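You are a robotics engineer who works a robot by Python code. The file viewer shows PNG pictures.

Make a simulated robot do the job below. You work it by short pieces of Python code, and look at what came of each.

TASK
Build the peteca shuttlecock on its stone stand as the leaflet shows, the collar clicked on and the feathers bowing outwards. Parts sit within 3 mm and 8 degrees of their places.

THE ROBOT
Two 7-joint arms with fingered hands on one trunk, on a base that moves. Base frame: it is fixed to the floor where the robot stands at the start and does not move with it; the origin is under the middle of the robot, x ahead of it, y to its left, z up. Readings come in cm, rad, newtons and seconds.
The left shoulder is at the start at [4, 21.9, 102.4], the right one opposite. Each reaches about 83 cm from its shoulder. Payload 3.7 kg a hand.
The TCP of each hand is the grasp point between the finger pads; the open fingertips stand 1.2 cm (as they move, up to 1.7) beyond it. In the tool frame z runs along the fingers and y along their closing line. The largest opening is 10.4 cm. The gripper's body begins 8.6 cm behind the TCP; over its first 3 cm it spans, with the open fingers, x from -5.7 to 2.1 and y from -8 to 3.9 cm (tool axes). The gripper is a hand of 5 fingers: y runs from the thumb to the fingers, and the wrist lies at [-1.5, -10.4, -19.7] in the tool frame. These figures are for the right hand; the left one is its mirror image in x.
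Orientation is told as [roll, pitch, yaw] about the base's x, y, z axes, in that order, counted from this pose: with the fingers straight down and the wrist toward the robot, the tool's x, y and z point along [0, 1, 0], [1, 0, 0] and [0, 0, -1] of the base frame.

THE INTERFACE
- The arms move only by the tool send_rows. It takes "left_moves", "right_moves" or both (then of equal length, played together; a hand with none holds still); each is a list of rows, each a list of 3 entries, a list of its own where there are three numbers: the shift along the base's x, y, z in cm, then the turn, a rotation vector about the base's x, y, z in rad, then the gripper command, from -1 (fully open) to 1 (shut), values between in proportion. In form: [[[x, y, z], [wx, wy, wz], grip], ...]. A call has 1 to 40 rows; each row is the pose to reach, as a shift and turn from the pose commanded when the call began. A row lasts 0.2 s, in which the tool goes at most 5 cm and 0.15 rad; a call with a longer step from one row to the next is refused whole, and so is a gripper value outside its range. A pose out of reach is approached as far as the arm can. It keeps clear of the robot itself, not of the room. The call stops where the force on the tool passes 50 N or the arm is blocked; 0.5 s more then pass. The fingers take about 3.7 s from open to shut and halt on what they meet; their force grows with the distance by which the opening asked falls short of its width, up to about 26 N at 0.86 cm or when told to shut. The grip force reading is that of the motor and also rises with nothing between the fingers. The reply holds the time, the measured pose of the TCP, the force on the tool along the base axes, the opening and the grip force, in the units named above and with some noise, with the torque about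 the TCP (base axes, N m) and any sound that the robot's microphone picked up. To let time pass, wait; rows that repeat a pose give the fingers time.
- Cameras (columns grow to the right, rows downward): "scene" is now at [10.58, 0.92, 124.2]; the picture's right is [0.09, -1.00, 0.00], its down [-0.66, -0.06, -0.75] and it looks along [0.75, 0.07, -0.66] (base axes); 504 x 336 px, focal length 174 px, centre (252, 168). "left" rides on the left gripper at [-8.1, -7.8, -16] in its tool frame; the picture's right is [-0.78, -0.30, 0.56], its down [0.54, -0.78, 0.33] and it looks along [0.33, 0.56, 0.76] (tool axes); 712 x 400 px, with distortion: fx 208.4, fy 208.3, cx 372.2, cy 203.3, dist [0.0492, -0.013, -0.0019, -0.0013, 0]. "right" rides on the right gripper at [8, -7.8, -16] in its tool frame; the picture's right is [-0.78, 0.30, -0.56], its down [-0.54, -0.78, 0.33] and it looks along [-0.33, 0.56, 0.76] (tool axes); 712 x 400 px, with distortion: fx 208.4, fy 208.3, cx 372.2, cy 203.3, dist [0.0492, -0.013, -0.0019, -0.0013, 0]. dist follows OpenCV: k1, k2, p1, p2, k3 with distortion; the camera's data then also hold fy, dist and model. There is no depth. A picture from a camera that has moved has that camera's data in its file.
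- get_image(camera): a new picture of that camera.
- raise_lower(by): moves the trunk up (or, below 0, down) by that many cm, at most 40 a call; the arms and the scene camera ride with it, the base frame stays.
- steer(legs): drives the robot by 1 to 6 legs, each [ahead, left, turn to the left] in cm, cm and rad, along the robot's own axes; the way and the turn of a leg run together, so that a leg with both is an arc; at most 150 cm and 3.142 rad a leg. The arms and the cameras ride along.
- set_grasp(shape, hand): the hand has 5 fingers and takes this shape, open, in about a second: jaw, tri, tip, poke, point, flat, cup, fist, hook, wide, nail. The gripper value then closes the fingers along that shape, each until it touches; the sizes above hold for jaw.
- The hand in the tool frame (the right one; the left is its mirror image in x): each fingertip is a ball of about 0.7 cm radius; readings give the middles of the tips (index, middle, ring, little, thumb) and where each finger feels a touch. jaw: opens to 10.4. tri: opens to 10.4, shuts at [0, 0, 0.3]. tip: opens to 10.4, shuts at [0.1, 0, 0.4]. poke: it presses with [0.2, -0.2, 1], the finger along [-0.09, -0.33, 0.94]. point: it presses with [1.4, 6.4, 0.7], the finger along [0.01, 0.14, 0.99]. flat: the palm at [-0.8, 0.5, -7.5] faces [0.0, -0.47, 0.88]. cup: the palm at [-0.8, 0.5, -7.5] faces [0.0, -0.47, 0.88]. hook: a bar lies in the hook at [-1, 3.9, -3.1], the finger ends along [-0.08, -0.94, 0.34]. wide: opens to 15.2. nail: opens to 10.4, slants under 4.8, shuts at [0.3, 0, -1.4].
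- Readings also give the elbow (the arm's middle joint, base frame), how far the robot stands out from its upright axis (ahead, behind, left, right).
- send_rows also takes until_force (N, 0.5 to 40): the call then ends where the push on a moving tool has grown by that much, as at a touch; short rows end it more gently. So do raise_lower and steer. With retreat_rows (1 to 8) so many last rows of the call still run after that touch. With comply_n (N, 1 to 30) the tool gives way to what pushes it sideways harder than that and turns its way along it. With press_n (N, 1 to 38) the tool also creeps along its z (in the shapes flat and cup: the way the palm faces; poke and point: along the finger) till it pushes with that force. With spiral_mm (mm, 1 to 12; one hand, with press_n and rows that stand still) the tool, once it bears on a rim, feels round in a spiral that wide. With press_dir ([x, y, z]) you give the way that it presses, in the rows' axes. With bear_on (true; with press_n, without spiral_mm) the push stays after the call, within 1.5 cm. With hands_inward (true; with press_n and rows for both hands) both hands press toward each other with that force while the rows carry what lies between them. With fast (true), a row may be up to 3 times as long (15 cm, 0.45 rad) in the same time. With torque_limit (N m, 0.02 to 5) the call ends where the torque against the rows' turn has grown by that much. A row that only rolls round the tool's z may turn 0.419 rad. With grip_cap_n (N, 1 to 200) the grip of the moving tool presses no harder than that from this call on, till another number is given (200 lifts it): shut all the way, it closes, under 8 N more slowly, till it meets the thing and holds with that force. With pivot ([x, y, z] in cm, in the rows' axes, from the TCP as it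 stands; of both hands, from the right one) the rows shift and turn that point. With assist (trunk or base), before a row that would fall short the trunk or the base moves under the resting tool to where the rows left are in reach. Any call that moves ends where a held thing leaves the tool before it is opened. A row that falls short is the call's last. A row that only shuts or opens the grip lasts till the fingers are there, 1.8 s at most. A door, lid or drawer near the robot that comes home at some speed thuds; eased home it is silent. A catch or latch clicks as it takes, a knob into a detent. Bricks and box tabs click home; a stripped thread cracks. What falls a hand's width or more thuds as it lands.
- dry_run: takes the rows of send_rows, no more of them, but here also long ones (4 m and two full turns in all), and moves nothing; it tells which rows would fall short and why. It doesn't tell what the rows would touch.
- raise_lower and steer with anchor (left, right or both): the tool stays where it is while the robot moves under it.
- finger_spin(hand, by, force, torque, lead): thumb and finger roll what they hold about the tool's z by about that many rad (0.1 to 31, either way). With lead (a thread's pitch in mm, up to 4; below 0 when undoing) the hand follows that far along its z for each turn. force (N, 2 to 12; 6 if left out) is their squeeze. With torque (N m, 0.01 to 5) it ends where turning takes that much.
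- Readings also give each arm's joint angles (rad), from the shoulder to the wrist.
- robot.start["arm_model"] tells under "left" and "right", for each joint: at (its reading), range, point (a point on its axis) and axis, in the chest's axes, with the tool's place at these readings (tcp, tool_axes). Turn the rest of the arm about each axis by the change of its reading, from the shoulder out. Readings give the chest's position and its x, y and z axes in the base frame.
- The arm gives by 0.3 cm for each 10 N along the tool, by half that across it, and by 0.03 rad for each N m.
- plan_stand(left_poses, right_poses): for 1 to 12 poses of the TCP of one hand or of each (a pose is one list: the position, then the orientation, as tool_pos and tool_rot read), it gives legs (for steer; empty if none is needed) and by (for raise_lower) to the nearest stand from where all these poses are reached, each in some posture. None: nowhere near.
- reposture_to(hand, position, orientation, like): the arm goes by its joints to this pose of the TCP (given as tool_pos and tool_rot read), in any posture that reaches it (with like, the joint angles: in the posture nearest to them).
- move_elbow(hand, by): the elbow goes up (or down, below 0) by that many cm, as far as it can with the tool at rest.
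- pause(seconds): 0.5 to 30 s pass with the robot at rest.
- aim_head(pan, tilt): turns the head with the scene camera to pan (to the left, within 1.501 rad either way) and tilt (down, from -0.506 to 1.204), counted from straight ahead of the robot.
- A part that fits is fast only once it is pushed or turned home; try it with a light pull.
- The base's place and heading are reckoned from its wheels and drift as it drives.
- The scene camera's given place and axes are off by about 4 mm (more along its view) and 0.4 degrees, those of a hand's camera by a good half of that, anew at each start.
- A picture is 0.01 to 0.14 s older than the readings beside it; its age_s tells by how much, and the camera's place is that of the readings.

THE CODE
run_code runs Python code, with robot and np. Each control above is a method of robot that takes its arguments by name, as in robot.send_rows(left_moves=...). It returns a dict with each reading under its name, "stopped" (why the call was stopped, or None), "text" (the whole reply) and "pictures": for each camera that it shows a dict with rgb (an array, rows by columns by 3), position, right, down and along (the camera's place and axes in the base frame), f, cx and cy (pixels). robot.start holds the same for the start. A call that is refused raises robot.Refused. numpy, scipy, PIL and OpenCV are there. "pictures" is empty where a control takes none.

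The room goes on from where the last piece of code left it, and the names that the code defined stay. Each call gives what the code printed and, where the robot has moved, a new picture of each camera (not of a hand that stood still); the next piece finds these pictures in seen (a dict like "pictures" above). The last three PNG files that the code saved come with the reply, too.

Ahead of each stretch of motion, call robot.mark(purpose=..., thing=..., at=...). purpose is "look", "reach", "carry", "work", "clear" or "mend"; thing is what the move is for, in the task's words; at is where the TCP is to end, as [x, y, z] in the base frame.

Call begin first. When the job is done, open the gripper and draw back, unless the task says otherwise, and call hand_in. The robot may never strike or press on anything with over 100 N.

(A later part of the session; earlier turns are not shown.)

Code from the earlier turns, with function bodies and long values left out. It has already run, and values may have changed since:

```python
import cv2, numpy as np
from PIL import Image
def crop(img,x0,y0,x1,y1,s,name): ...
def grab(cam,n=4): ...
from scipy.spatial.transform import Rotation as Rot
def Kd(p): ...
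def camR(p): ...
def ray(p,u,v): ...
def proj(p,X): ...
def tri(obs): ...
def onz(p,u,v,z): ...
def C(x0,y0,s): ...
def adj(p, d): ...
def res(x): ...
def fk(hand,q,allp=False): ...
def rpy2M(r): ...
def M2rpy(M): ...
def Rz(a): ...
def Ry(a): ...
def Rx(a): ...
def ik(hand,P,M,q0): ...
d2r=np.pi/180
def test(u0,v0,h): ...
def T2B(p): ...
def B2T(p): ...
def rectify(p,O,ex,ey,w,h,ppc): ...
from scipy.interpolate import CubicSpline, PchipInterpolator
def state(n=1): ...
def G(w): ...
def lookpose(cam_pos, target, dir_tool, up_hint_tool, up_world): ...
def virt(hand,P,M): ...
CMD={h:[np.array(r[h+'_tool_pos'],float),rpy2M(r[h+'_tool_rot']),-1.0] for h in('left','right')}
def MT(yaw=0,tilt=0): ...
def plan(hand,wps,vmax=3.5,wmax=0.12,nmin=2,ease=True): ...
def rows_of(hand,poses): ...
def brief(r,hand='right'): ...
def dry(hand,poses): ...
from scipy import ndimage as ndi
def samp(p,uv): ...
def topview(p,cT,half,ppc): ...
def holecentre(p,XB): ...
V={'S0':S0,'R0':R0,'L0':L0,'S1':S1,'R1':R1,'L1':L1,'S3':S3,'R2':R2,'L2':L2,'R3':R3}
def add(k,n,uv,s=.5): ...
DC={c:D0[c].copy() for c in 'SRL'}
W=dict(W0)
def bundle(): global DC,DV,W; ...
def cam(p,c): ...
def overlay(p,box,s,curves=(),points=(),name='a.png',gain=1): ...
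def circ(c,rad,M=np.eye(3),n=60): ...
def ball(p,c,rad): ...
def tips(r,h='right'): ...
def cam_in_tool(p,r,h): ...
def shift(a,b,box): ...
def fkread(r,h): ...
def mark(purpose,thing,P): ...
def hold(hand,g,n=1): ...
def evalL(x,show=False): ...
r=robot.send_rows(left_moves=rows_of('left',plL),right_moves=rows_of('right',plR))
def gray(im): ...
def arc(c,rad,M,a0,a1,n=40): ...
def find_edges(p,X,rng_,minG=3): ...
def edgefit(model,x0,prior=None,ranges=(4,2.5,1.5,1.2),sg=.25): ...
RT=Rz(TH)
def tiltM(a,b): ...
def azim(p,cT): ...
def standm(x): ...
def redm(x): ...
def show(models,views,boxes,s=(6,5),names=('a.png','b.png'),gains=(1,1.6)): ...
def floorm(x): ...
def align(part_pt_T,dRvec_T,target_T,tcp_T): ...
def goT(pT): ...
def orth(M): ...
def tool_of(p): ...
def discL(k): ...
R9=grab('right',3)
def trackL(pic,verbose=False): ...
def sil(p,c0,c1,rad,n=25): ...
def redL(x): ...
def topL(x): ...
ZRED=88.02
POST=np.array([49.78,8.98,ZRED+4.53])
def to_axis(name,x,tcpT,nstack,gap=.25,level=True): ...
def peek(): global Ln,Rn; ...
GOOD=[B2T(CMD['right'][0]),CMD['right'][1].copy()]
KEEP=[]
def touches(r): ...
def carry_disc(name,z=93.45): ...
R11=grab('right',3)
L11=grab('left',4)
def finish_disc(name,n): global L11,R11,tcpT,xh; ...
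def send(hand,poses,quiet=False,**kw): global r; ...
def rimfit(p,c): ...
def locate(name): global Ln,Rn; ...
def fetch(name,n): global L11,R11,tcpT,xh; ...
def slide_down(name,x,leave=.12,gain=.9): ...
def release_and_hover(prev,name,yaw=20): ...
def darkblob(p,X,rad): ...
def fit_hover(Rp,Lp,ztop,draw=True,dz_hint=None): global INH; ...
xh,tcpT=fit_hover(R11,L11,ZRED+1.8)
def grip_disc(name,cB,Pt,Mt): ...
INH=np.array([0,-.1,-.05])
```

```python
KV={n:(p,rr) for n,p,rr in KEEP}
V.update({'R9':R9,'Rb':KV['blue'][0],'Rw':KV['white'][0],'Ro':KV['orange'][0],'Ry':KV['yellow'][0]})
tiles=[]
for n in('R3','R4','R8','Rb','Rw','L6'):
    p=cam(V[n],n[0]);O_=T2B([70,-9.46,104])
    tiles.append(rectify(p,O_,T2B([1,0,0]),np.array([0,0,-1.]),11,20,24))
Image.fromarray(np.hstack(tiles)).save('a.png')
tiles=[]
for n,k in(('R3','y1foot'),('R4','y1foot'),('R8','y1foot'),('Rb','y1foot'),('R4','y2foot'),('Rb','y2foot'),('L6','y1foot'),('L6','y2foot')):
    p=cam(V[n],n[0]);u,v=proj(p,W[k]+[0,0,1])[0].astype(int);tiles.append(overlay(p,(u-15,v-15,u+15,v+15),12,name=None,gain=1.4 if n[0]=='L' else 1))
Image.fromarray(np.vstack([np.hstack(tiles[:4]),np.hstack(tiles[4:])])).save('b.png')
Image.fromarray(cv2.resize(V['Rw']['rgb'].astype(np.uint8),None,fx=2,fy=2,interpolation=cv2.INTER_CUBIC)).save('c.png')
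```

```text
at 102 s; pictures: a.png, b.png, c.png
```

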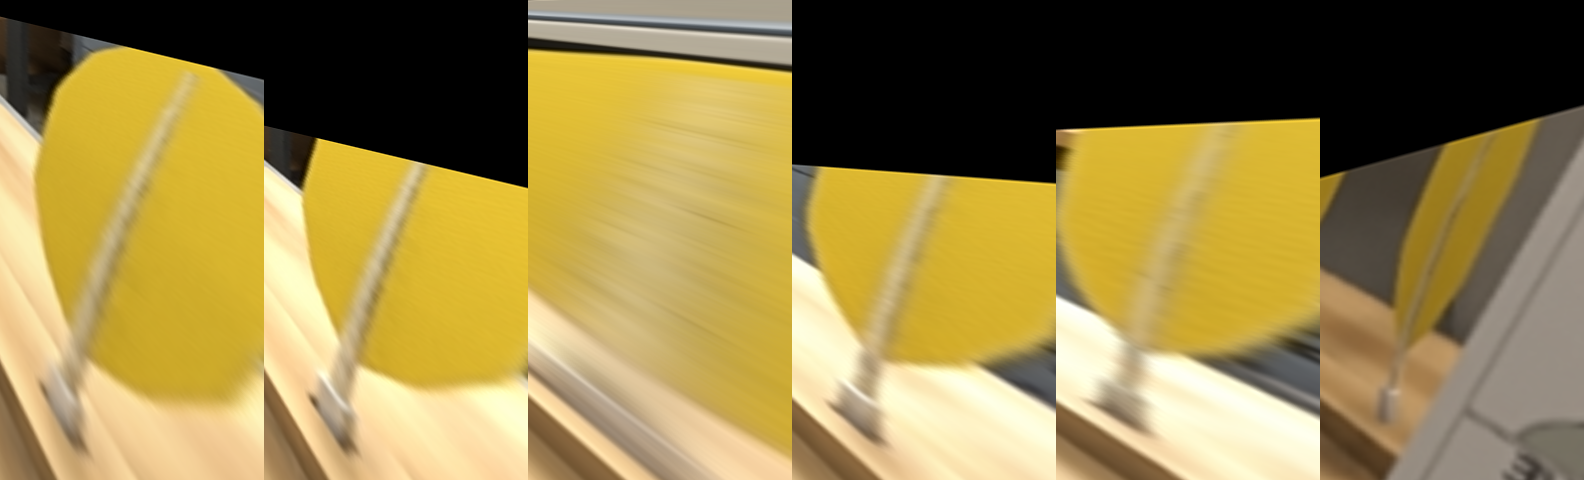

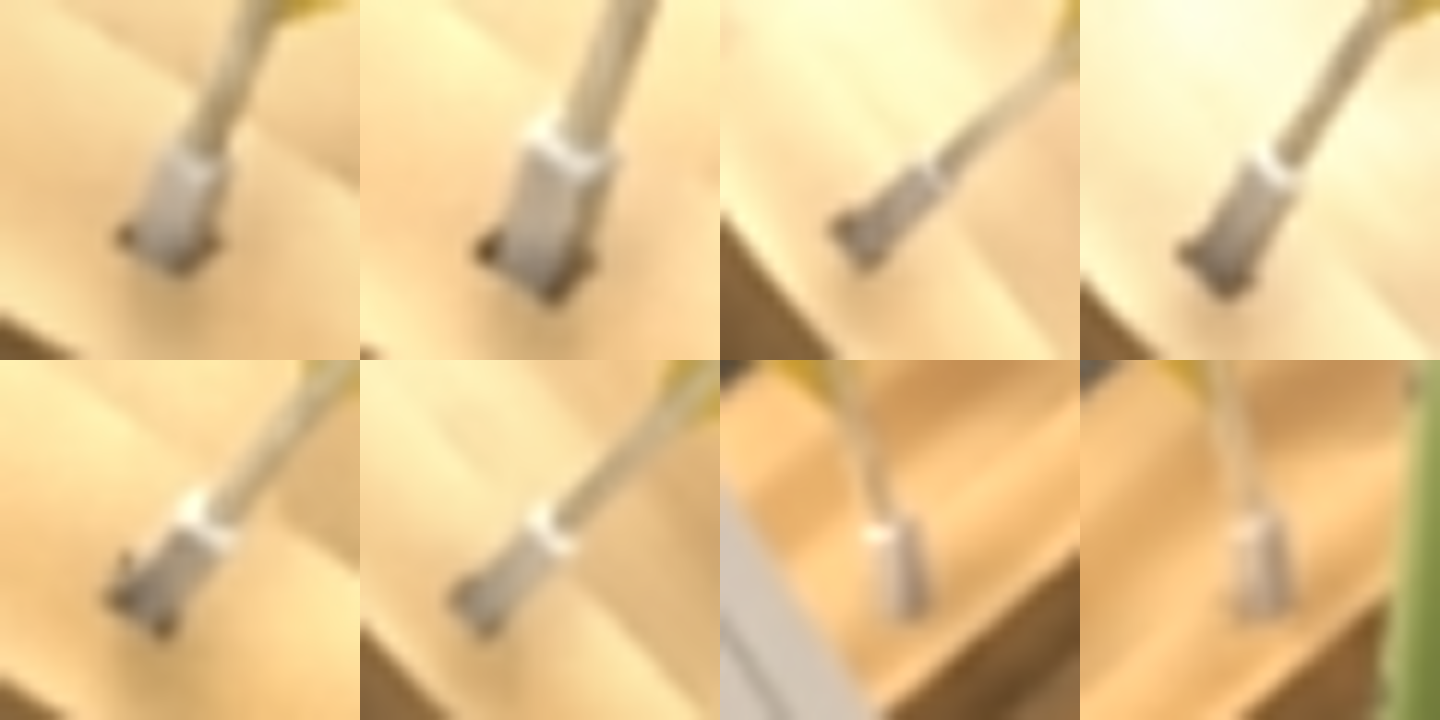

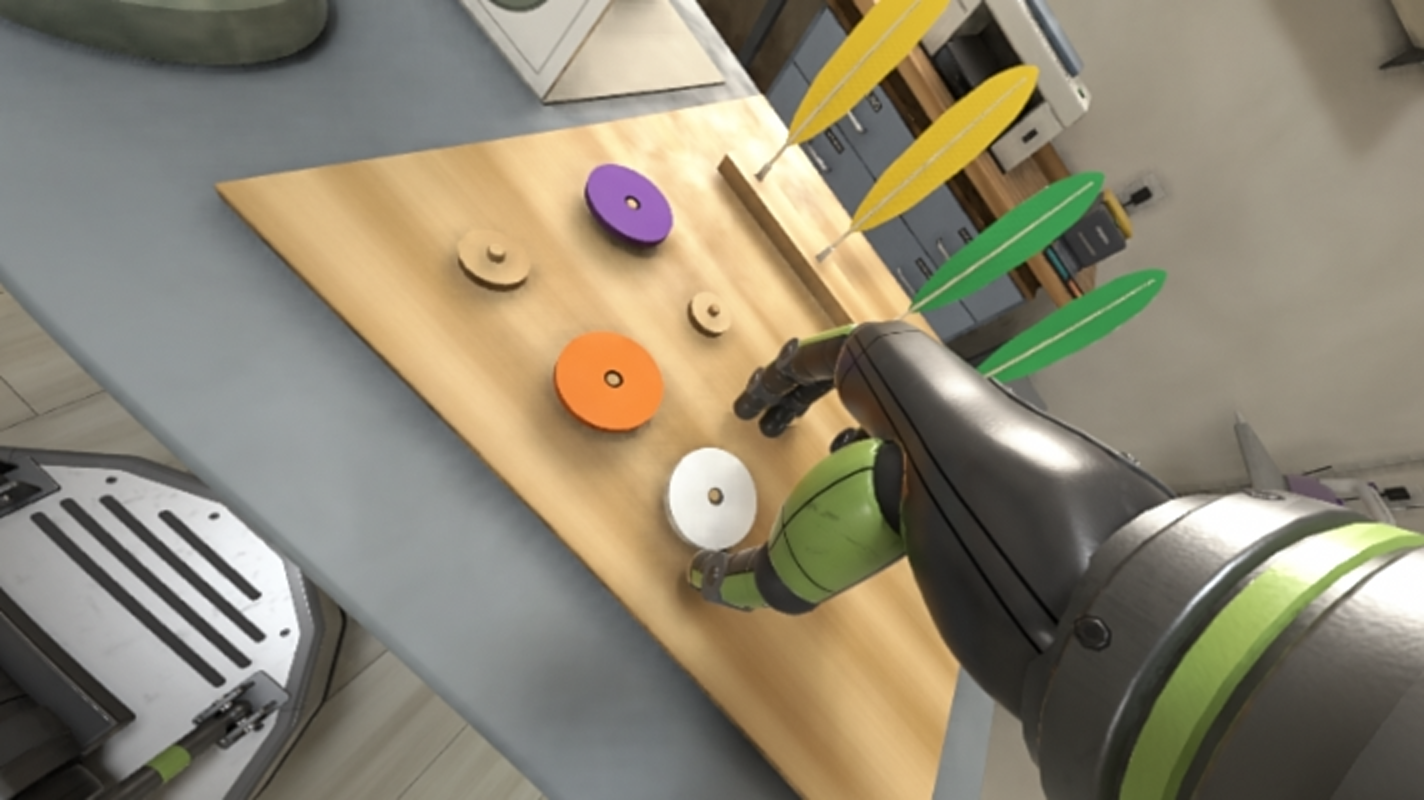

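```python
# refine the poses of the newer right views on the discs' hole centres / rims
def refine_view(n,ks):
    p0=cam(V[n],'R')
    def m(x):
        p=adj(p0,x);o=[]
        for k in ks:
            d=W[k];a=azim(p,B2T(d));o+=[(p,arc(d,2.5,RT,a+95,a+265,30)),(p,arc(d-[0,0,.6],2.5,RT,a-60,a+60,20))]
        return o
    x,sd,md,nn=edgefit(m,np.zeros(6),prior=np.array([.07,.07,.07,.0012,.0012,.0012])/3,ranges=(2.5,1.8,1.2));DV[n]=x;return x,md
for n,ks in {'R9':['purple','yellow','orange'],'Rb':['purple','orange','white','blue'],'Rw':['purple','orange','white'],'Ro':['purple','orange'],'Ry':['yellow']}.items(): print(n,*refine_view(n,ks))
def vw(n): return adj(V[n],DC[n[0]]+DV[n])
SK=np.array([0,.06,.16,.3,.5,.7,.85,.95,1.])
def centre(sh,s):
    # sh: th0, curvature, s of vane start, length, half widths
    th=sh[0]+sh[1]*s;return np.stack([(np.cos(sh[0])-np.cos(th))/sh[1],0*s,(np.sin(th)-np.sin(sh[0]))/sh[1]],-1)
def outline(sh,n=40):
    t=.5-.5*np.cos(np.linspace(.15,np.pi,n));s=sh[2]+(sh[3]-sh[2])*t;w=PchipInterpolator(SK,np.r_[.15,sh[4:11],.25])(t);c=centre(sh,s);e=np.array([0,1.,0])
    tip=centre(sh,np.array([sh[3]+.03]*3))+np.array([.12,0,-.12])[:,None]*e
    return np.vstack([c+w[:,None]*e,tip,(c-w[:,None]*e)[::-1]])
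def fpose(x): return T2B(x[:3]),RT@Rot.from_rotvec(x[3:6]).as_matrix()
FN=['y1','y2','g1','g2']
fviews={'y1':['R3','R4','R8','R9','Rb','Rw','Ro','L6','L0'],'y2':['R3','R4','R8','R9','Rb','Rw','Ro','L6','L0'],'g1':['R4','R8','R9','Rb','Rw','Ro','R3','L0'],'g2':['R4','R9','Rb','Rw','R8','R0']}
FV={n:vw(n) for n in set(sum(fviews.values(),[]))}
for n in('L0','R0'):
    q=FV[n];A=Rz(.002);q['position']=A@(q['position']-[-.139,.007,0])
    for k in('right','down','along'): q[k]=A@q[k]
maskR=np.zeros((400,712),np.uint8);cv2.fillPoly(maskR,[np.array([[360,195],[385,172],[425,155],[465,160],[590,238],[712,255],[712,400],[505,400],[455,285],[400,312],[338,300],[345,270],[385,255]])],1)
def vis_(n,p,X):
    uv=proj(p,X);ok=(uv[:,0]>2)&(uv[:,0]<709)&(uv[:,1]>2)&(uv[:,1]<397)
    if n[0]=='R': ok&=maskR[np.clip(uv[:,1],0,399).astype(int),np.clip(uv[:,0],0,711).astype(int)]==0
    return ok
def runs(ok):
    lab,n=ndi.label(ok);return [np.where(lab==i+1)[0] for i in range(n) if (lab==i+1).sum()>3]
sh0=np.array([.24,.017,2.0,15.3,.65,1.15,1.55,1.7,1.55,1.2,.7])
F0=np.array([[72.8,-9.46,87.5,0,0,0],[72.9,-17,87.5,0,0,0],[73,-24.5,87.5,0,.02,0],[73.05,-32,87.5,0,.02,0]])
x0=np.r_[sh0,F0.ravel()];sel={}
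for i,k in enumerate(FN):
    P,M=fpose(F0[i]);X=outline(sh0)@M.T+P
    for n in fviews[k]: sel[k,n]=runs(vis_(n,FV[n],X))
def fm(x):
    o=[];ol=outline(x[:11])
    for i,k in enumerate(FN):
        P,M=fpose(x[11+6*i:]);X=ol@M.T+P
        for n in fviews[k]: o+=[(FV[n],X[j]) for j in sel[k,n]]
    return o
pr=np.r_[.1,.02,1,1,[.5]*7,np.tile([.02,.03,.01,.02,.01,.05],4)]
xf,sd,md,n=edgefit(fm,x0,prior=pr,ranges=(4,3,2,1.5,1.2),sg=.4)
SH=xf[:11];FP=xf[11:].reshape(4,6);print(SH,'\n',FP,'\n',sd[11:].reshape(4,6),md,n)
ms=fm(xf)
a=overlay(FV['R4'],(235,0,565,200),4,[X for q,X in ms if q is FV['R4']],name='a.png');a=overlay(FV['Rb'],(310,0,590,205),5,[X for q,X in ms if q is FV['Rb']],name='b.png')
```

```text
R9 [-0.012  0.081  0.087  0.    -0.    -0.001] 0.09206542840999343
Rb [ 0.069 -0.116  0.013  0.    -0.    -0.   ] 0.2111505710510335
Rw [ 0.004  0.002  0.08  -0.    -0.    -0.   ] 0.07504986694528393
Ro [-0.059 -0.038 -0.164  0.    -0.    -0.   ] 0.08261327294668946
Ry [-0.006  0.077  0.008 -0.    -0.     0.   ] 0.10363189029666214
[ 0.273  0.017  1.986 15.012  0.608  1.077  1.473  1.659  1.63   1.357  0.809] 
 [[ 72.813  -9.461  87.502  -0.004   0.007   0.001]
 [ 72.91  -16.951  87.502   0.002   0.01    0.013]
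 [ 72.998 -24.433  87.495   0.011   0.014   0.027]
 [ 73.051 -31.956  87.434   0.007   0.01    0.029]] 
 [[0.017 0.007 0.009 0.003 0.013 0.006]
 [0.017 0.008 0.009 0.004 0.013 0.007]
 [0.018 0.018 0.012 0.003 0.013 0.006]
 [0.02  0.034 0.021 0.005 0.014 0.007]] 0.1870803455830885 1955
at 102 s; pictures: a.png, b.png
```

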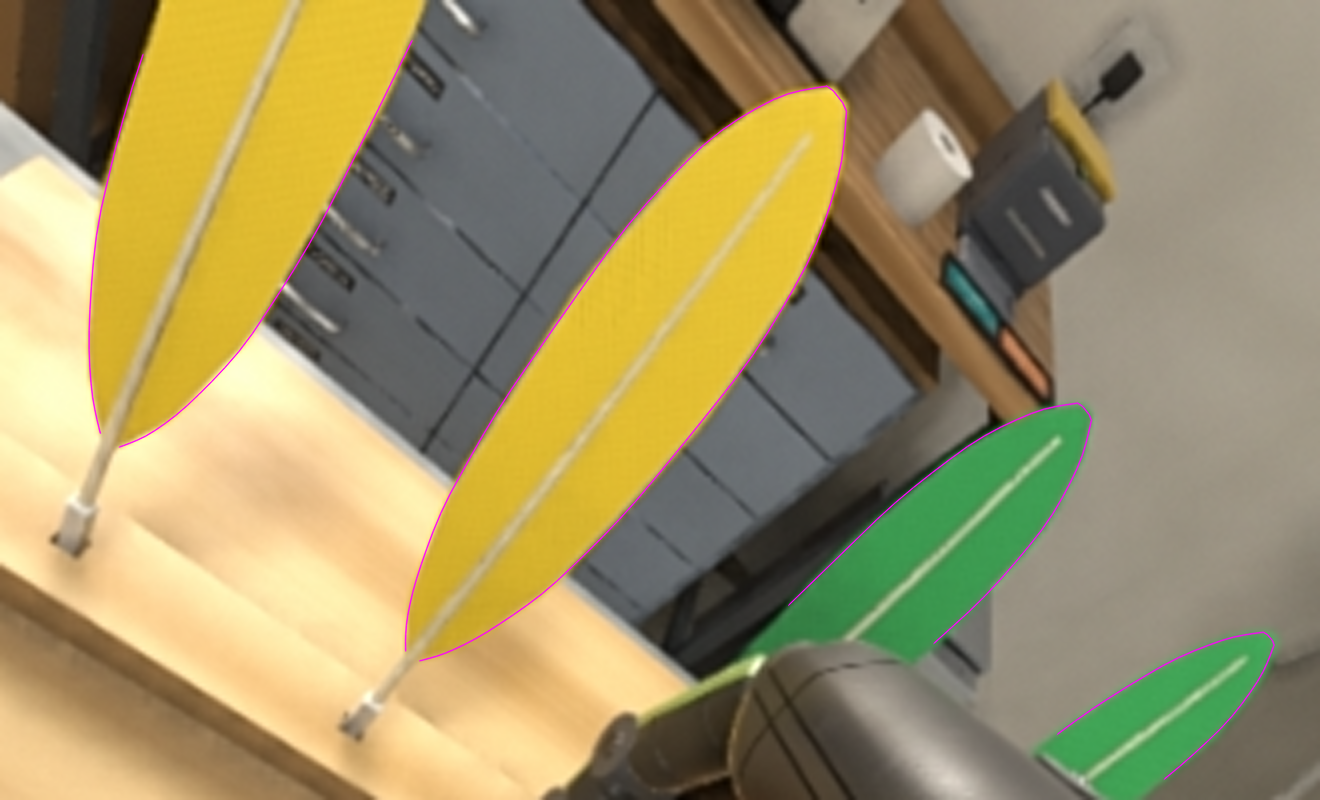

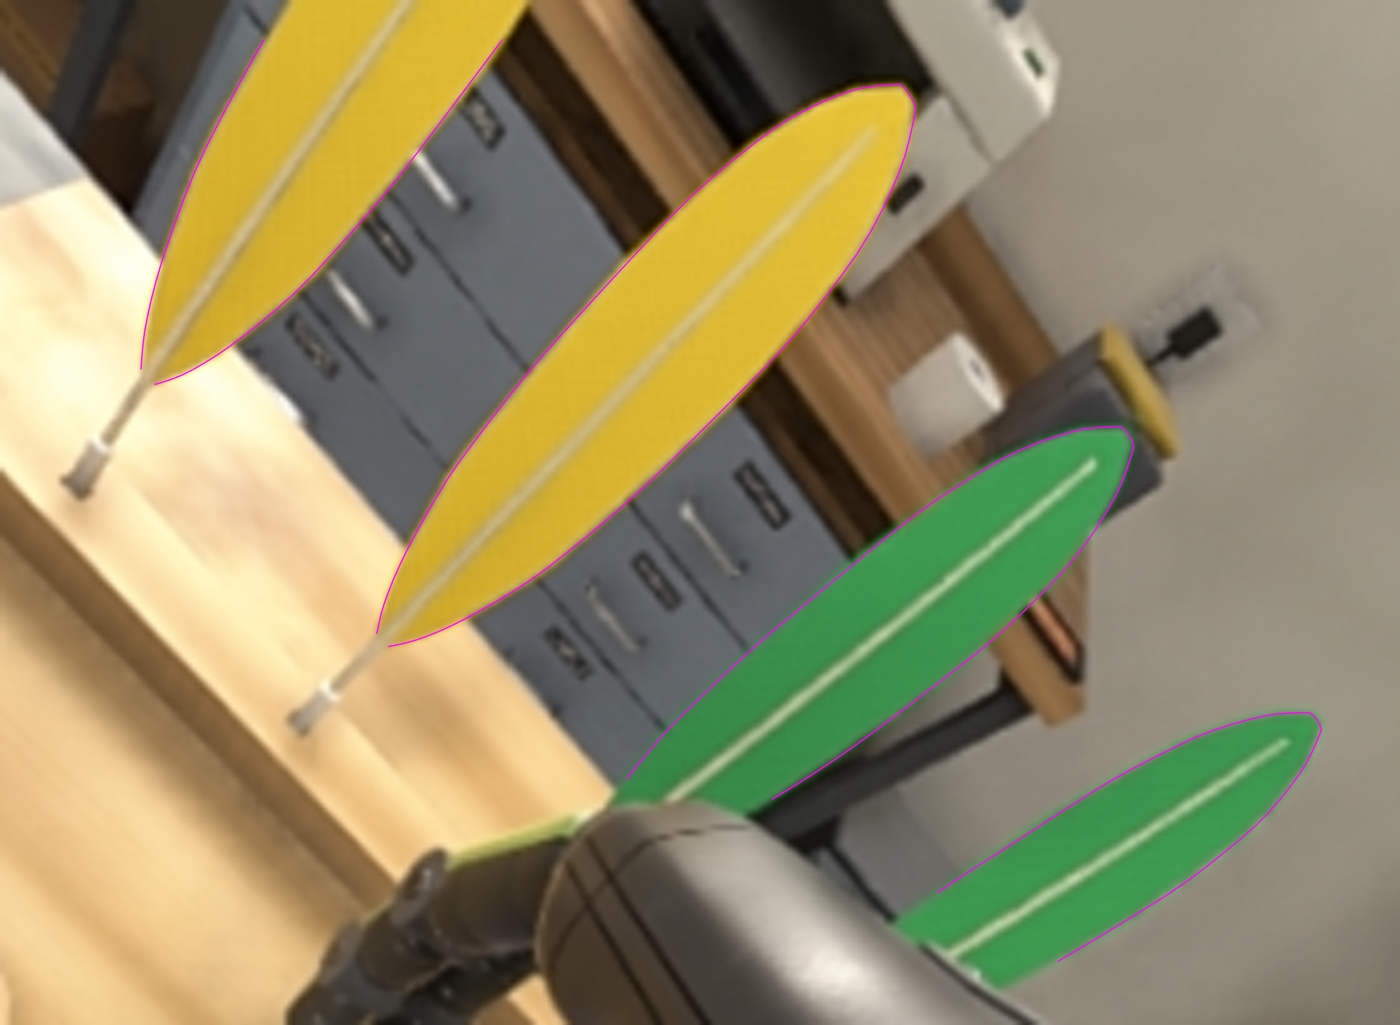

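```python
SG=10.7;cg=centre(SH,np.array([SG]))[0];thg=SH[0]+SH[1]*SG;print(cg,thg/d2r)
def place_pose(b,up=0,tilt=24.5):
    rad=1.08+3.6+.15;return T2B([49.8+rad*np.cos(b*d2r),9+rad*np.sin(b*d2r),92.6+1.1+10.1+.3+up]),MT(b,tilt),0.5
def pick_pose(i,up=0): return T2B([FP[i,0]+3.9,FP[i,1],97.8+up]),MT(0,25),0.5
up=(T2B([50,8,100]),MT(20),.5)
for i in(0,3): print('pick',i);dry('right',[up,(T2B([60,-15,105]),MT(0,10),.5),pick_pose(i,5),pick_pose(i)])
for bs in([0],[45,90],[-45,-90],[-90,-180],[-90,-180,-270]):
    print('place',bs);dry('right',[up]+[place_pose(b,2) for b in bs]+[place_pose(bs[-1])])
chT=B2T(r['chest position'])
def ikT(P,M,q): return ik('right',B2T(P)-chT,RT.T@M,q)
qn=np.array([1.5,.9,-1.7,1.8,.9,-1.0,.9])
for nm,ps in [('collar',(T2B([64.4,-38.5,86]),MT(-26))),('collar st',(T2B([49.8,9,92.5]),MT(0)))]+[('pick%d'%i,pick_pose(i)) for i in range(4)]+[('pickup%d'%i,(pick_pose(i)[0]+T2B([2.3,0,5]),MT(0,25))) for i in range(4)]+[('pl%d'%b,place_pose(b)) for b in(-90,0,90,180)]:
    q0=qn.copy()
    if nm.startswith('pl'): q0=np.array([1.8,.1,-1.5,1.6,1.5,-1.6,1.47-int(nm[2:])*d2r])
    q,e=ikT(ps[0],ps[1],q0);print(nm,q.round(2),round(e,2),'elbow',(fk('right',q,True)[2][3]+chT).round(0))
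```

```text
[3.796 0.    9.988] 25.981206568960673
pick 0
4 rows: every row is in reach
right fingertips at the last pose, as now bent (base frame): [[78.7, 8.7, 96.5], [79.1, 7.0, 96.5], [79.6, 5.4, 104.1], [79.8, 4.3, 104.6], [73.9, 6.7, 99.0]]
pick 3
4 rows: right hand would fall short: row 3, 4 (row 3: joint 7 at its end (1 is at the shoulder); short by 2.7 cm and 0.035 rad; no clear posture reaches the last pose from here; it does with the base 10.0 cm ahead and 0.0 to the left; it does with the tool turned by [0.052, -0.262, 0.0] rad about the base axes; with assist the robot looks for a place from which the rows are in reach)
right fingertips at the last pose, as now bent (base frame): [[83.8, -13.2, 96.5], [84.2, -14.9, 96.5], [84.7, -16.5, 104.1], [85.0, -17.6, 104.6], [79.0, -15.2, 99.0]]
place [0]
3 rows: every row is in reach
right fingertips at the last pose, as now bent (base frame): [[53.1, 21.9, 102.8], [53.5, 20.2, 102.8], [54.0, 18.6, 110.4], [54.2, 17.4, 110.9], [48.3, 19.9, 105.3]]
place [45, 90]
4 rows: right hand would fall short: row 3, 4 (row 3: joint 7 at its end (1 is at the shoulder); short by 1.3 cm and 0.262 rad; another posture of the arm reaches the last pose; with assist the robot looks for a place from which the rows are in reach)
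right fingertips at the last pose, as now bent (base frame): [[43.9, 26.3, 102.8], [45.7, 26.6, 102.8], [47.3, 27.1, 110.4], [48.4, 27.3, 110.9], [45.9, 21.4, 105.3]]
place [-45, -90]
4 rows: every row is in reach
right fingertips at the last pose, as now bent (base frame): [[48.8, 12.8, 102.8], [47.1, 12.4, 102.8], [45.5, 11.9, 110.4], [44.3, 11.7, 110.9], [46.8, 17.6, 105.3]]
place [-90, -180]
4 rows: right hand would fall short: row 3, 4 (row 3: joint 7 at its end (1 is at the shoulder); short by 2.4 cm and 1.641 rad; another posture of the arm reaches the last pose; with assist the robot looks for a place from which the rows are in reach)
right fingertips at the last pose, as now bent (base frame): [[39.6, 17.1, 102.8], [39.2, 18.8, 102.8], [38.8, 20.4, 110.4], [38.5, 21.6, 110.9], [44.4, 19.1, 105.3]]
place [-90, -180, -270]
5 rows: right hand would fall short: row 3, 4, 5 (row 3: joint 7 at its end (1 is at the shoulder); short by 2.4 cm and 1.641 rad; another posture of the arm reaches the last pose; with assist the robot looks for a place from which the rows are in reach)
right fingertips at the last pose, as now bent (base frame): [[43.9, 26.3, 102.8], [45.7, 26.6, 102.8], [47.3, 27.1, 110.4], [48.4, 27.3, 110.9], [45.9, 21.4, 105.3]]
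collar [ 1.41  1.17 -1.7   1.72  0.82 -1.04  1.28] 0.0 elbow [ 30. -49. 114.]
collar st [ 1.47  0.07 -1.62  1.97  0.84 -1.75  1.85] 0.0 elbow [ 47. -21. 113.]
pick0 [ 1.61 -0.04 -1.37  0.25  1.32 -1.46  0.29] 0.0 elbow [ 47. -17. 118.]
pick1 [ 1.6   0.17 -1.39  0.44  1.36 -1.47  0.26] 0.0 elbow [ 47. -24. 117.]
pick2 [ 1.6   0.26 -1.37  0.37  1.37 -1.46  0.1 ] 0.0 elbow [ 47. -27. 117.]
pick3 [ 1.62  0.27 -1.29  0.13  1.32 -1.43 -0.15] 0.51 elbow [ 46. -27. 118.]
pickup0 [ 1.69 -0.09 -1.27  0.13  1.25 -1.46  0.22] 1.78 elbow [ 47. -16. 121.]
pickup1 [ 1.7   0.03 -1.28  0.13  1.27 -1.47  0.1 ] 1.39 elbow [ 47. -19. 121.]
pickup2 [ 1.69  0.15 -1.27  0.13  1.27 -1.47 -0.02] 1.59 elbow [ 47. -23. 121.]
pickup3 [ 1.69  0.26 -1.27  0.13  1.27 -1.44 -0.13] 2.34 elbow [ 46. -27. 121.]
pl-90 [ 2.14  0.13 -1.86  1.71  2.09 -1.54  3.  ] 0.0 elbow [ 42. -23. 133.]
pl0 [ 1.78  0.07 -1.5   1.46  1.55 -1.64  1.38] 0.0 elbow [ 46. -21. 123.]
pl90 [ 1.7  -0.08 -1.38  1.37  1.68 -1.55 -0.09] 0.0 elbow [ 47. -16. 120.]
pl180 [ 1.72 -0.   -1.4   1.62  1.95 -1.71 -1.45] 0.0 elbow [ 47. -18. 121.]
at 102 s; pictures: scene
```

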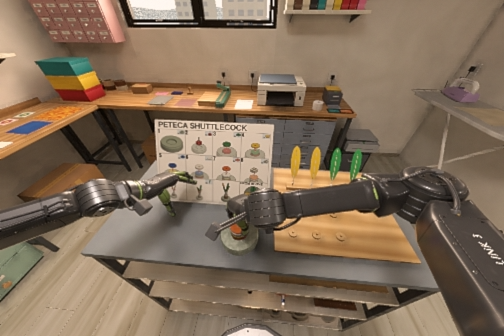

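```python
qnow=np.array(r['right_joint angles'])
HB=np.array([[x,y,z] for x in(-5.8,2.4) for y in(-6,5.5) for z in(-12.9,1.1)]+[[10,-7.8,-16]])
def simflip(PA,MA,PB,MB,qA0,qB0):
    qa,ea=ikT(PA,MA,qA0);qb,eb=ikT(PB,MB,qB0);print(qa.round(2),round(ea,2),qb.round(2),round(eb,2));a=B2T(PA);b=B2T(PB)
    for t in np.linspace(0,1,9):
        P,M=fk('right',qa+(qb-qa)*t);P=P+chT;H=HB@M.T+P;s=np.clip((P-a)@(b-a)/((b-a)@(b-a)),0,1)
        print('  ',P.round(0),'dev',np.linalg.norm(P-a-s*(b-a)).round(1),H.min(0).round(0),H.max(0).round(0))
simflip(T2B([50,9,95]),MT(35),T2B([64.4,-38.5,95]),MT(-26),qnow,np.array([1.5,1.2,-1.7,1.75,.85,-1.1,1.3]))
simflip(T2B([52,-12,98]),MT(10),T2B([64.4,-38.5,95]),MT(-26),qnow,np.array([1.5,1.2,-1.7,1.75,.85,-1.1,1.3]))
for gam,v0 in((15,1.4),(22,1.4),(22,5),(30,5)):
    print('turn',gam,v0);A=Rz(gam*d2r);cb=np.array([11.7,v0,116.2])
    for nm,ps in [('pick%d'%i,pick_pose(i)) for i in(0,3)]+[('pickup%d'%i,(pick_pose(i)[0]+T2B([2.3,0,5]),MT(0,25))) for i in(0,3)]+[('pl%d'%b,place_pose(b)) for b in(-90,90,180)]:
        q0=qn.copy()
        if nm.startswith('pl'): q0=np.array([1.8,.1,-1.5,1.6,1.5,-1.6,1.47-int(nm[2:])*d2r])
        if nm=='pl-90': q0=np.array([2.5,.1,-2.4,1.7,2.4,-1.2,2.6])
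        q,e=ik('right',A.T@(B2T(ps[0])-cb),A.T@RT.T@ps[1],q0);print('  ',nm,q.round(2),round(e,2),'elbow',(A@fk('right',q,True)[2][3]+cb).round(0))
```

```text
[ 1.55  0.28 -1.6   2.06 -2.21  1.32 -1.88] 0.0 [ 1.6   1.2  -1.65  1.77  0.99 -1.21  1.15] 0.0
   [50.  9. 95.] dev 0.0 [38.  1. 94.] [ 58.  14. 111.]
   [45. 11. 96.] dev 5.3 [39. -1. 90.] [ 57.  16. 117.]
   [ 46.  14. 103.] dev 9.9 [38. -1. 95.] [ 57.  17. 118.]
   [ 53.  12. 110.] dev 16.1 [ 47.  -5. 101.] [ 63.  15. 117.]
   [ 64.   5. 115.] dev 23.3 [ 50. -14. 104.] [ 68.  12. 123.]
   [ 73.  -7. 114.] dev 25.8 [ 59. -18. 103.] [ 75.  -0. 121.]
   [ 76. -20. 108.] dev 21.3 [ 56. -28. 104.] [ 81. -11. 120.]
   [ 73. -32. 101.] dev 11.7 [ 58. -39.  97.] [ 79. -20. 116.]
   [ 64. -38.  95.] dev 0.0 [ 56. -46.  94.] [ 70. -26. 111.]
[ 1.62  0.9  -1.56  2.36 -2.14  1.41 -1.81] 0.0 [ 1.6   1.2  -1.65  1.77  0.99 -1.21  1.15] 0.0
   [ 52. -12.  98.] dev 0.0 [ 43. -19.  97.] [ 58.  -4. 114.]
   [48. -5. 99.] dev 8.1 [ 41. -17.  93.] [ 58.  -2. 119.]
   [ 48.  -0. 105.] dev 14.5 [ 40. -14.  97.] [ 57.   2. 120.]
   [ 54.   0. 113.] dev 19.2 [ 46. -19. 103.] [ 60.   4. 119.]
   [ 63.  -5. 117.] dev 23.0 [ 49. -24. 106.] [ 67.   2. 125.]
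   [ 71. -15. 116.] dev 24.6 [ 57. -24. 105.] [ 73.  -9. 122.]
   [ 74. -26. 110.] dev 19.8 [ 54. -34. 105.] [ 79. -16. 122.]
   [ 71. -34. 102.] dev 10.5 [ 57. -41.  98.] [ 77. -22. 117.]
   [ 64. -38.  95.] dev 0.0 [ 56. -46.  94.] [ 70. -26. 111.]
turn 15 1.4
   pick0 [ 1.61  0.61 -1.51  1.03  1.42 -1.5   0.68] 0.0 elbow [ 52. -28. 117.]
   pick3 [ 1.6   0.95 -1.48  0.9   1.47 -1.47  0.21] 0.0 elbow [ 47. -37. 117.]
   pickup0 [ 1.68  0.49 -1.45  0.78  1.41 -1.58  0.54] 0.0 elbow [ 52. -24. 120.]
   pickup3 [ 1.69  0.79 -1.42  0.6   1.41 -1.57  0.06] 0.0 elbow [ 49. -33. 119.]
   pl-90 [ 2.6   0.13 -2.43  1.94  2.5  -1.13  2.83] 0.0 elbow [ 39. -17. 143.]
   pl90 [ 1.7   0.24 -1.4   1.64  1.69 -1.55  0.11] 0.0 elbow [ 53. -16. 121.]
   pl180 [ 1.74  0.29 -1.42  1.85  2.   -1.65 -1.27] 0.0 elbow [ 52. -18. 122.]
turn 22 1.4
   pick0 [ 1.63  0.83 -1.54  1.2   1.44 -1.5   0.75] 0.0 elbow [ 53. -30. 118.]
   pick3 [ 1.63  1.18 -1.51  1.05  1.48 -1.47  0.25] 0.0 elbow [ 47. -39. 117.]
   pickup0 [ 1.7   0.74 -1.49  1.    1.44 -1.59  0.64] 0.0 elbow [ 54. -27. 120.]
   pickup3 [ 1.71  1.05 -1.46  0.82  1.43 -1.58  0.14] 0.0 elbow [ 49. -36. 119.]
   pl-90 [ 2.67  0.22 -2.52  2.04  2.5  -1.11  2.88] 0.0 elbow [ 40. -17. 143.]
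   pl90 [ 1.7   0.39 -1.41  1.75  1.69 -1.55  0.19] 0.0 elbow [ 55. -16. 121.]
   pl180 [ 1.76  0.43 -1.44  1.95  2.02 -1.62 -1.19] 0.0 elbow [ 55. -17. 122.]
turn 22 5
   pick0 [ 1.63  0.91 -1.54  1.22  1.44 -1.5   0.7 ] 0.0 elbow [ 52. -28. 118.]
   pick3 [ 1.62  1.2  -1.5   0.96  1.49 -1.47  0.15] 0.0 elbow [ 47. -36. 117.]
   pickup0 [ 1.7   0.82 -1.5   1.03  1.44 -1.59  0.58] 0.0 elbow [ 53. -25. 119.]
   pickup3 [ 1.72  1.06 -1.45  0.71  1.42 -1.58  0.02] 0.0 elbow [ 49. -32. 119.]
   pl-90 [ 2.72  0.32 -2.57  2.13  2.43 -1.11  2.88] 0.0 elbow [ 40. -17. 143.]
   pl90 [ 1.71  0.51 -1.4   1.86  1.71 -1.55  0.19] 0.0 elbow [ 55. -16. 121.]
   pl180 [ 1.78  0.55 -1.44  2.06  2.04 -1.62 -1.2 ] 0.0 elbow [ 55. -17. 122.]
turn 30 5
   pick0 [ 1.65  1.16 -1.56  1.38  1.44 -1.51  0.74] 0.0 elbow [ 53. -29. 117.]
   pick3 [ 1.65  1.45 -1.53  1.09  1.49 -1.48  0.16] 0.0 elbow [ 47. -36. 117.]
   pickup0 [ 1.73  1.07 -1.52  1.2   1.44 -1.61  0.64] 0.0 elbow [ 54. -27. 119.]
   pickup3 [ 1.76  1.32 -1.47  0.88  1.41 -1.61  0.07] 0.0 elbow [ 50. -33. 118.]
   pl-90 [ 2.73  0.56 -2.57  2.22  2.32 -1.25  3.  ] 0.88 elbow [ 45. -20. 141.]
   pl90 [ 1.73  0.69 -1.41  1.99  1.73 -1.55  0.28] 0.0 elbow [ 57. -16. 121.]
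   pl180 [ 1.81  0.71 -1.46  2.17  2.07 -1.59 -1.12] 0.0 elbow [ 57. -17. 122.]
at 102 s; pictures: none, as the robot has not moved
```

```python
def seg(a,b,n=12,m=.12): t=np.linspace(m,1-m,n)[:,None];return np.array(a)*(1-t)+np.array(b)*t
SQ=np.array([[1,1],[-1,1],[-1,-1],[1,-1.]])
def collar_curves(p,P,M,hs,h,hc,so,sh_,n=12,holes=True):
    loc=M.T@(p['position']-P);o=[];Tt=lambda X:X@M.T+P;fv=[]
    for i in range(4):
        a,b=SQ[i]*hs,SQ[(i+1)%4]*hs;nn=(a+b)/2;v=loc[:2]@nn/hs>hs+1.5;fv.append(v)
        o.append(Tt(seg(np.r_[a,0],np.r_[b,0],n)))
        if v: o.append(Tt(seg(np.r_[a,-h],np.r_[b,-h],n)))
    for i in range(4):
        if fv[i]!=fv[i-1]: o.append(Tt(seg(np.r_[SQ[i]*hs,0],np.r_[SQ[i]*hs,-h],5,.25)))
    if holes:
        for c,w in [((0,0),hc)]+[(so*np.array(d),sh_) for d in((1,0),(0,1),(-1,0),(0,-1))]:
            for i in range(4): o.append(Tt(seg(np.r_[c+SQ[i]*w,0],np.r_[c+SQ[(i+1)%4]*w,0],3,.35)))
    return [(p,X) for X in o]
cv_=[FV['R3'],FV['R4'],FV['R8']]
def cm(x): return sum([collar_curves(p,T2B(x[:3]),RT@Rz(x[3]),*x[4:9]) for p in cv_+[FV['L0']][:0]],[])
xc,sd,md,n=edgefit(cm,[64.39,-38.44,86.5,-26*d2r,1.7,1.6,.43,1.08,.29],prior=np.array([.3,.3,.03,.2,.2,.3,.1,.1,.1]),ranges=(2,1.5,1.2,1));print(xc,xc[3]/d2r,sd,md,n)
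ms=cm(xc);Image.fromarray(np.hstack([overlay(p,tuple((proj(p,T2B(xc[:3]))[0].astype(int)[[0,1,0,1]]+[-30,-30,25,30])),8,[X for q,X in ms if q is p],name=None) for p in cv_])).save('a.png')
dry('right',[(T2B([50,9,95]),MT(35),0),(T2B([64.6,-38.4,92]),MT(-26),0),(T2B([64.6,-38.4,86]),MT(-26),0),(T2B([57,-15,96]),MT(-10),0),(T2B([50.1,9.1,94.5]),MT(0),0),(T2B([50.1,9.1,91.5]),MT(0),0)]);
```

```text
[ 64.456 -38.795  86.292  -0.461   1.725   1.57    0.44    1.09    0.284] -26.387011830381756 [0.005 0.017 0.014 0.004 0.004 0.012 0.009 0.006 0.004] 0.11754063022260855 389
6 rows: every row is in reach
right fingertips at the last pose, as now bent (base frame): [[49.1, 21.1, 91.3], [49.5, 19.4, 91.3], [46.8, 17.1, 98.3], [46.9, 15.9, 98.7], [43.7, 19.0, 91.4]]
at 102 s; pictures: scene, a.png
```

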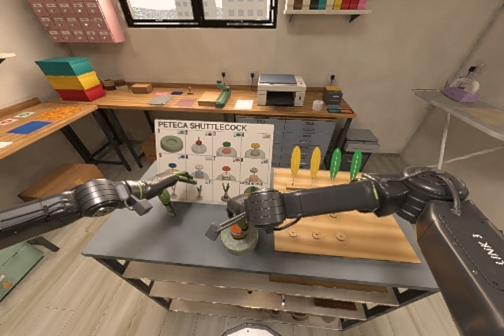

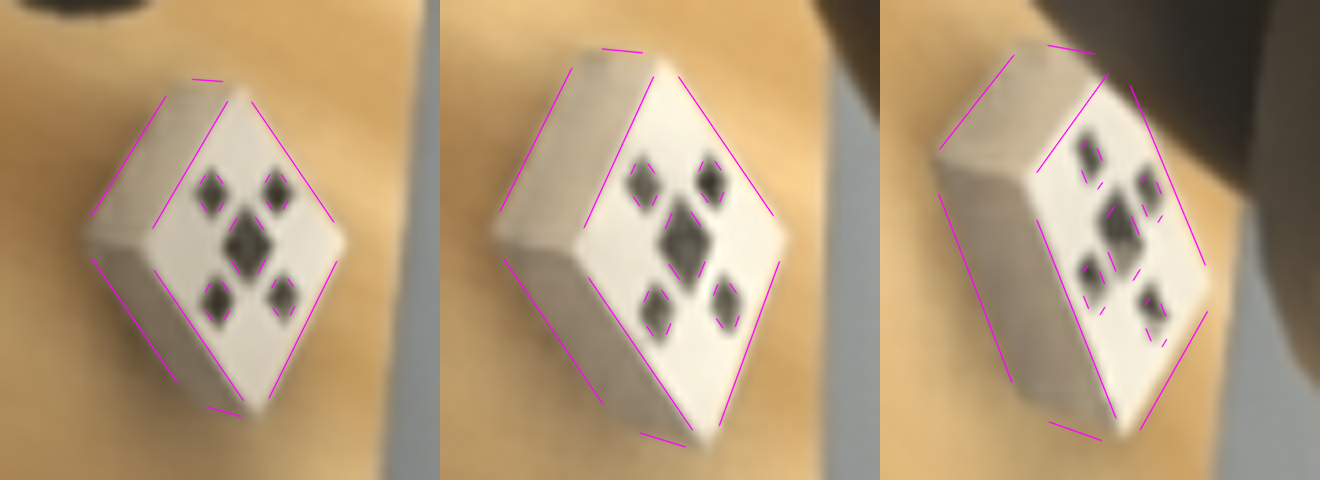

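```python
P0=CMD['right'][0];top=np.r_[P0[:2],94.6]
mark("clear","orange disc",top)
send('right',hold('right',G(6.2),1),quiet=True)
hov=T2B([64.43+.25,-38.65+.08,88.5]);mid=(top+hov)/2;mid[2]=95.5
pl=plan('right',[(top,None,None),(mid,MT(3),G(5.2)),(hov+[0,0,2],MT(-26.4),G(4.8)),(hov,None,None)],vmax=3.3)
assert 'every row' in dry('right',pl)
mark("reach","collar",hov);send('right',pl);rc=r
Rc=grab('right',4);Lc=grab('left',4)
def rcam(Rp,r):
    p=cam(Rp,'R');Pt,Mt=tool_of(Rp);Pm=(Pt+np.array(r['right_tool_pos']))/2;p['position']=p['position']+Pm-Pt;return p,Pm,Mt
p,Pm,Mt=rcam(Rc,r)
def cm1(x): return collar_curves(p,T2B([x[0],x[1],86.4]),RT@Rz(x[2]),*x[3:8])
xc1,sd,md,n=edgefit(cm1,[64.43,-38.65,-.46,1.71,1.58,.44,1.09,.285],prior=np.array([.3,.3,.2,.05,.05,.05,.05,.05]),ranges=(2.5,2,1.5,1.2,1));print(xc1,xc1[2]/d2r,md,n)
cB=T2B([xc1[0],xc1[1],86.4]);print('in tool',Mt.T@(cB-Pm))
a=overlay(p,(320,195,420,295),6,[X for q,X in cm1(xc1)]+[ball(p,t,.6) for t in tips(r)[[0,1,4]]],name=None)
pl_=trackL(Lc)
def pm(x):
    t=T2B([x[0],x[1],POST[2]]);return sil(pl_,t-[0,0,1.3],t-[0,0,.25],x[2],10)+[(pl_,arc(t,x[3],RT,0,350,24))]
x,sd,md,n=edgefit(pm,np.r_[POST[:2],.41,.29],prior=np.array([.2,.2,.02,.02]),ranges=(2.5,1.8,1.2));POST[:2]=x[:2];print('post',x,md)
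b=overlay(pl_,(570,100,700,220),5,[X for q,X in pm(x)],name=None,gain=1.3);Image.fromarray(np.hstack([a,b])).save('a.png')
```

```text
21 rows: every row is in reach
right fingertips at the last pose, as now bent (base frame): [[75.2, -23.8, 88.3], [74.7, -25.5, 88.3], [70.1, -26.0, 94.4], [69.6, -27.1, 95.1], [67.4, -22.7, 88.4]]
stopped None | T [ 64.33 -38.67  88.74] err [-0.35 -0.1   0.24] [-0.     0.004  0.001] F [ 0.6 -0.2  0.6] w 4.76 gf 0.1 q [1.45, 1.187, -1.669, 1.745, -2.272, 1.093, -1.897]
    right_fingertips: [[0.95, 3.13, 0.42], [-0.93, 3.08, 0.47], [-2.48, -0.69, -5.5], [-3.58, -0.84, -6.16], [-0.05, -3.2, 0.29]]
    right joints allow a turn about the tool's z of: [2.443, -0.698]
    chest position: [10.99, 3.86, 116.22]
[ 64.352 -38.683  -0.457   1.709   1.555   0.453   1.09    0.281] -26.172435330090742 0.08484979887142882 144
in tool [0.053 0.007 2.266]
post [49.758  8.952  0.409  0.283] 0.07249319823738229
at 108 s; pictures: scene, right, a.png
```

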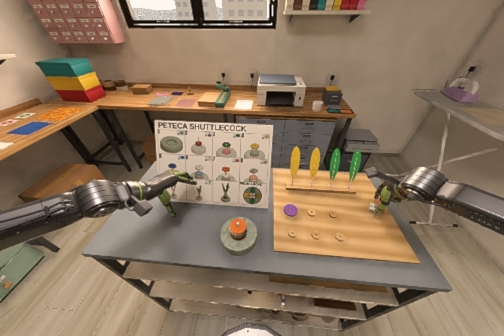

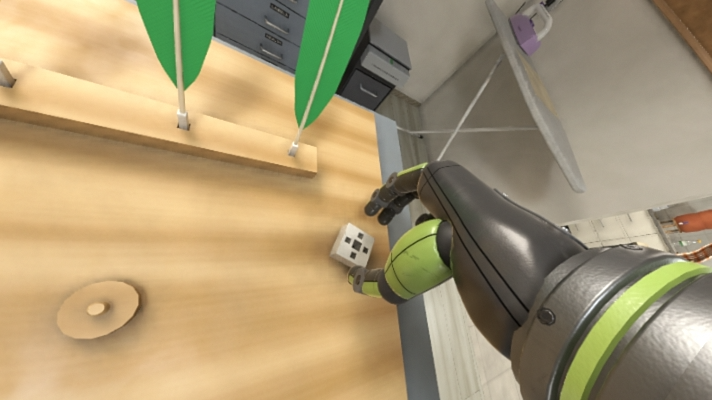

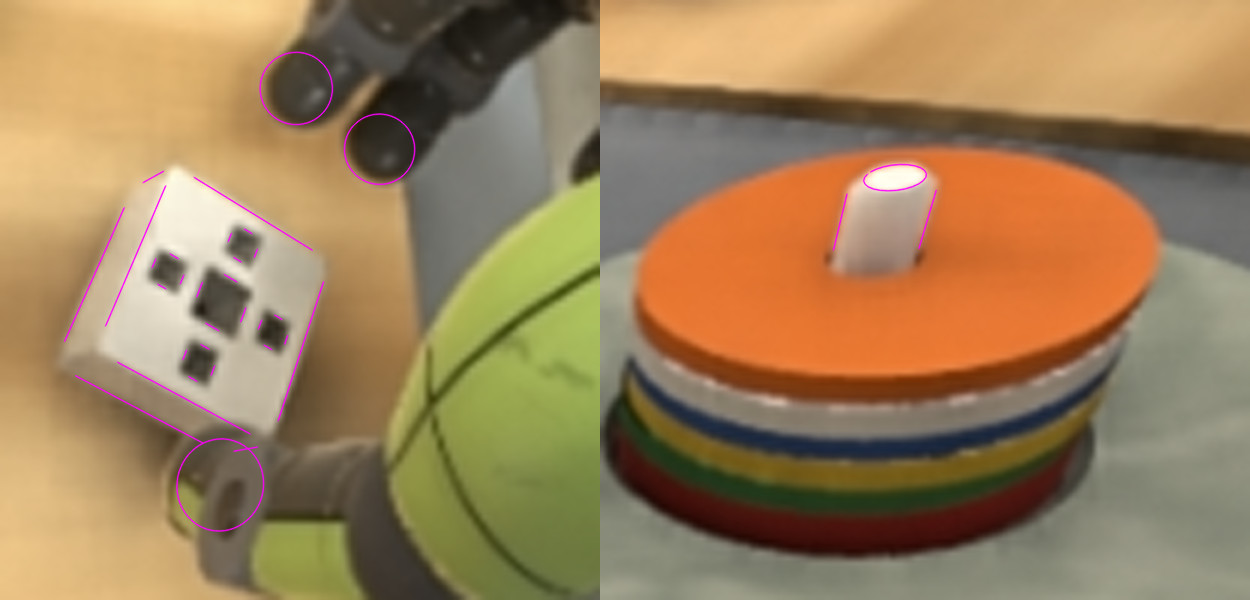

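```python
P=CMD['right'][0]+T2B([.03,.08,-2.5]);mark("reach","collar",P)
send('right',plan('right',[(P,None,G(4.2))],vmax=.9),quiet=True)
send('right',hold('right',1.0,2),grip_cap_n=18)
Rc2=grab('right',4);p,Pm,Mt=rcam(Rc2,r);rc2=r
def cm2(x): return collar_curves(p,T2B([x[0],x[1],86.4]),tiltM(x[3],x[4])@Rz(x[2]),1.7,1.58,.445,1.09,.283)
xc2,sd,md,n=edgefit(cm2,np.r_[xc1[:3],0,0],prior=np.array([.3,.3,.2,.05,.05]),ranges=(2.5,2,1.5,1.2,1));print(xc2,xc2[2]/d2r,md,n)
CINH=Mt.T@(T2B([xc2[0],xc2[1],86.4])-Pm);CINM=Mt.T@tiltM(xc2[3],xc2[4])@Rz(xc2[2]);print('in tool',CINH)
a=overlay(p,(330,195,420,295),8,[X for q,X in cm2(xc2)]+[ball(p,t,.6) for t in tips(r)[[0,1,4]]])
overlay(Rc,(160,90,320,170),9,name='b.png');
```

```text
stopped None | T [ 64.44 -38.69  86.18] err [-0.27 -0.2   0.18] [-0.     0.004  0.001] F [0.8 0.  0.2] w 2.72 gf 18.1 q [1.4, 1.164, -1.682, 1.716, -2.318, 1.045, -1.859]
    right_mean force: [0.06, -0.15, 0.15]
    right_fingertips: [[0.8, 2.21, 0.41], [-1.01, 2.13, 0.43], [-2.51, -0.73, -6.18], [-3.58, -0.76, -6.67], [-0.06, -2.19, 0.27]]
    right_touch: [[0.73, 1.67, 0.43], [-0.83, 1.58, 0.36], -, -, [-0.04, -1.73, 0.29]]
    right joints allow a turn about the tool's z of: [2.269, -0.698]
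    chest position: [10.99, 3.87, 116.22]
Traceback (most recent call last):
  File "code53", line 7, in <module>
    xc2,sd,md,n=edgefit(cm2,np.r_[xc1[:3],0,0],prior=np.array([.3,.3,.2,.05,.05]),ranges=(2.5,2,1.5,1.2,1));print(xc2,xc2[2]/d2r,md,n)
                ~~~~~~~^^^^^^^^^^^^^^^^^^^^^^^^^^^^^^^^^^^^^^^^^^^^^^^^^^^^^^^^^^^^^^^^^^^^^^^^^^^^^^^^^^^^
  File "code24", line 18, in edgefit
    s=least_squares(f,x,loss='cauchy');x=s.x
  File "code24", line 15, in f
    o=[(((proj(p,X)-e)*n).sum(1))[ok]/sg for (p,X),(e,n,ok) in zip(model(x),E)]
          ~~~~~~~~~^~
ValueError: operands could not be broadcast together with shapes (5,2) (12,2)
at 111 s; pictures: scene, right
```

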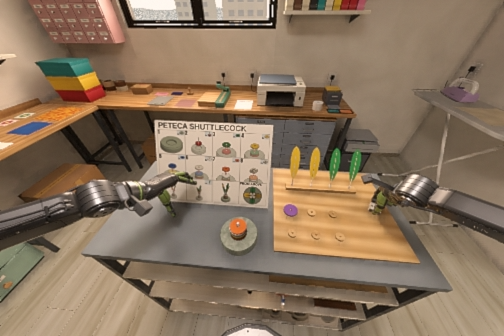

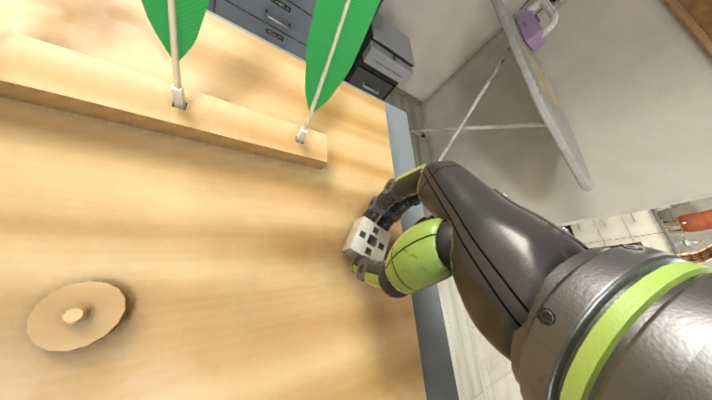

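```python
def collar_curves(p,P,M,hs,h,hc,so,sh_,n=12,faces=(0,1),top=(0,1,2,3)):
    # side i runs from corner i to corner i+1: 0 faces +v, 1 faces -u, 2 faces -v, 3 faces +u
    o=[];Tt=lambda X:X@M.T+P
    for i in range(4):
        a,b=SQ[i]*hs,SQ[(i+1)%4]*hs
        if i in top: o.append(Tt(seg(np.r_[a,0],np.r_[b,0],n)))
        if i in faces: o.append(Tt(seg(np.r_[a,-h],np.r_[b,-h],n)))
        if (i in faces)!=((i-1)%4 in faces): o.append(Tt(seg(np.r_[a,0],np.r_[a,-h],5,.25)))
    for c,w in [((0,0),hc)]+[(so*np.array(d),sh_) for d in((1,0),(0,1),(-1,0),(0,-1))]:
        if w: 
            for i in range(4): o.append(Tt(seg(np.r_[c+SQ[i]*w,0],np.r_[c+SQ[(i+1)%4]*w,0],3,.35)))
    return [(p,X) for X in o]
def cm2(x): return collar_curves(p,T2B([x[0],x[1],86.4]),tiltM(x[3],x[4])@Rz(x[2]),1.7,1.58,.445,1.09,.283,faces=(0,))
xc2,sd,md,n=edgefit(cm2,np.r_[xc1[:3],0,0],prior=np.array([.3,.3,.2,.05,.05]),ranges=(2,1.5,1.2,1));print(xc2,xc2[2]/d2r,md,n)
CINH=Mt.T@(T2B([xc2[0],xc2[1],86.4])-Pm);CINM=Mt.T@tiltM(xc2[3],xc2[4])@Rz(xc2[2]);print('in tool',CINH)
a=overlay(p,(330,195,420,295),8,[X for q,X in cm2(xc2)]+[ball(p,t,.6) for t in tips(r)[[0,1,4]]])
overlay(Rc2,(160,70,320,160),9,name='b.png');
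```

```text
[ 64.548 -38.708  -0.49   -0.022   0.003] -28.07271472275874 0.11916955355724017 127
in tool [-0.083  0.05  -0.25 ]
at 111 s; pictures: a.png, b.png
```

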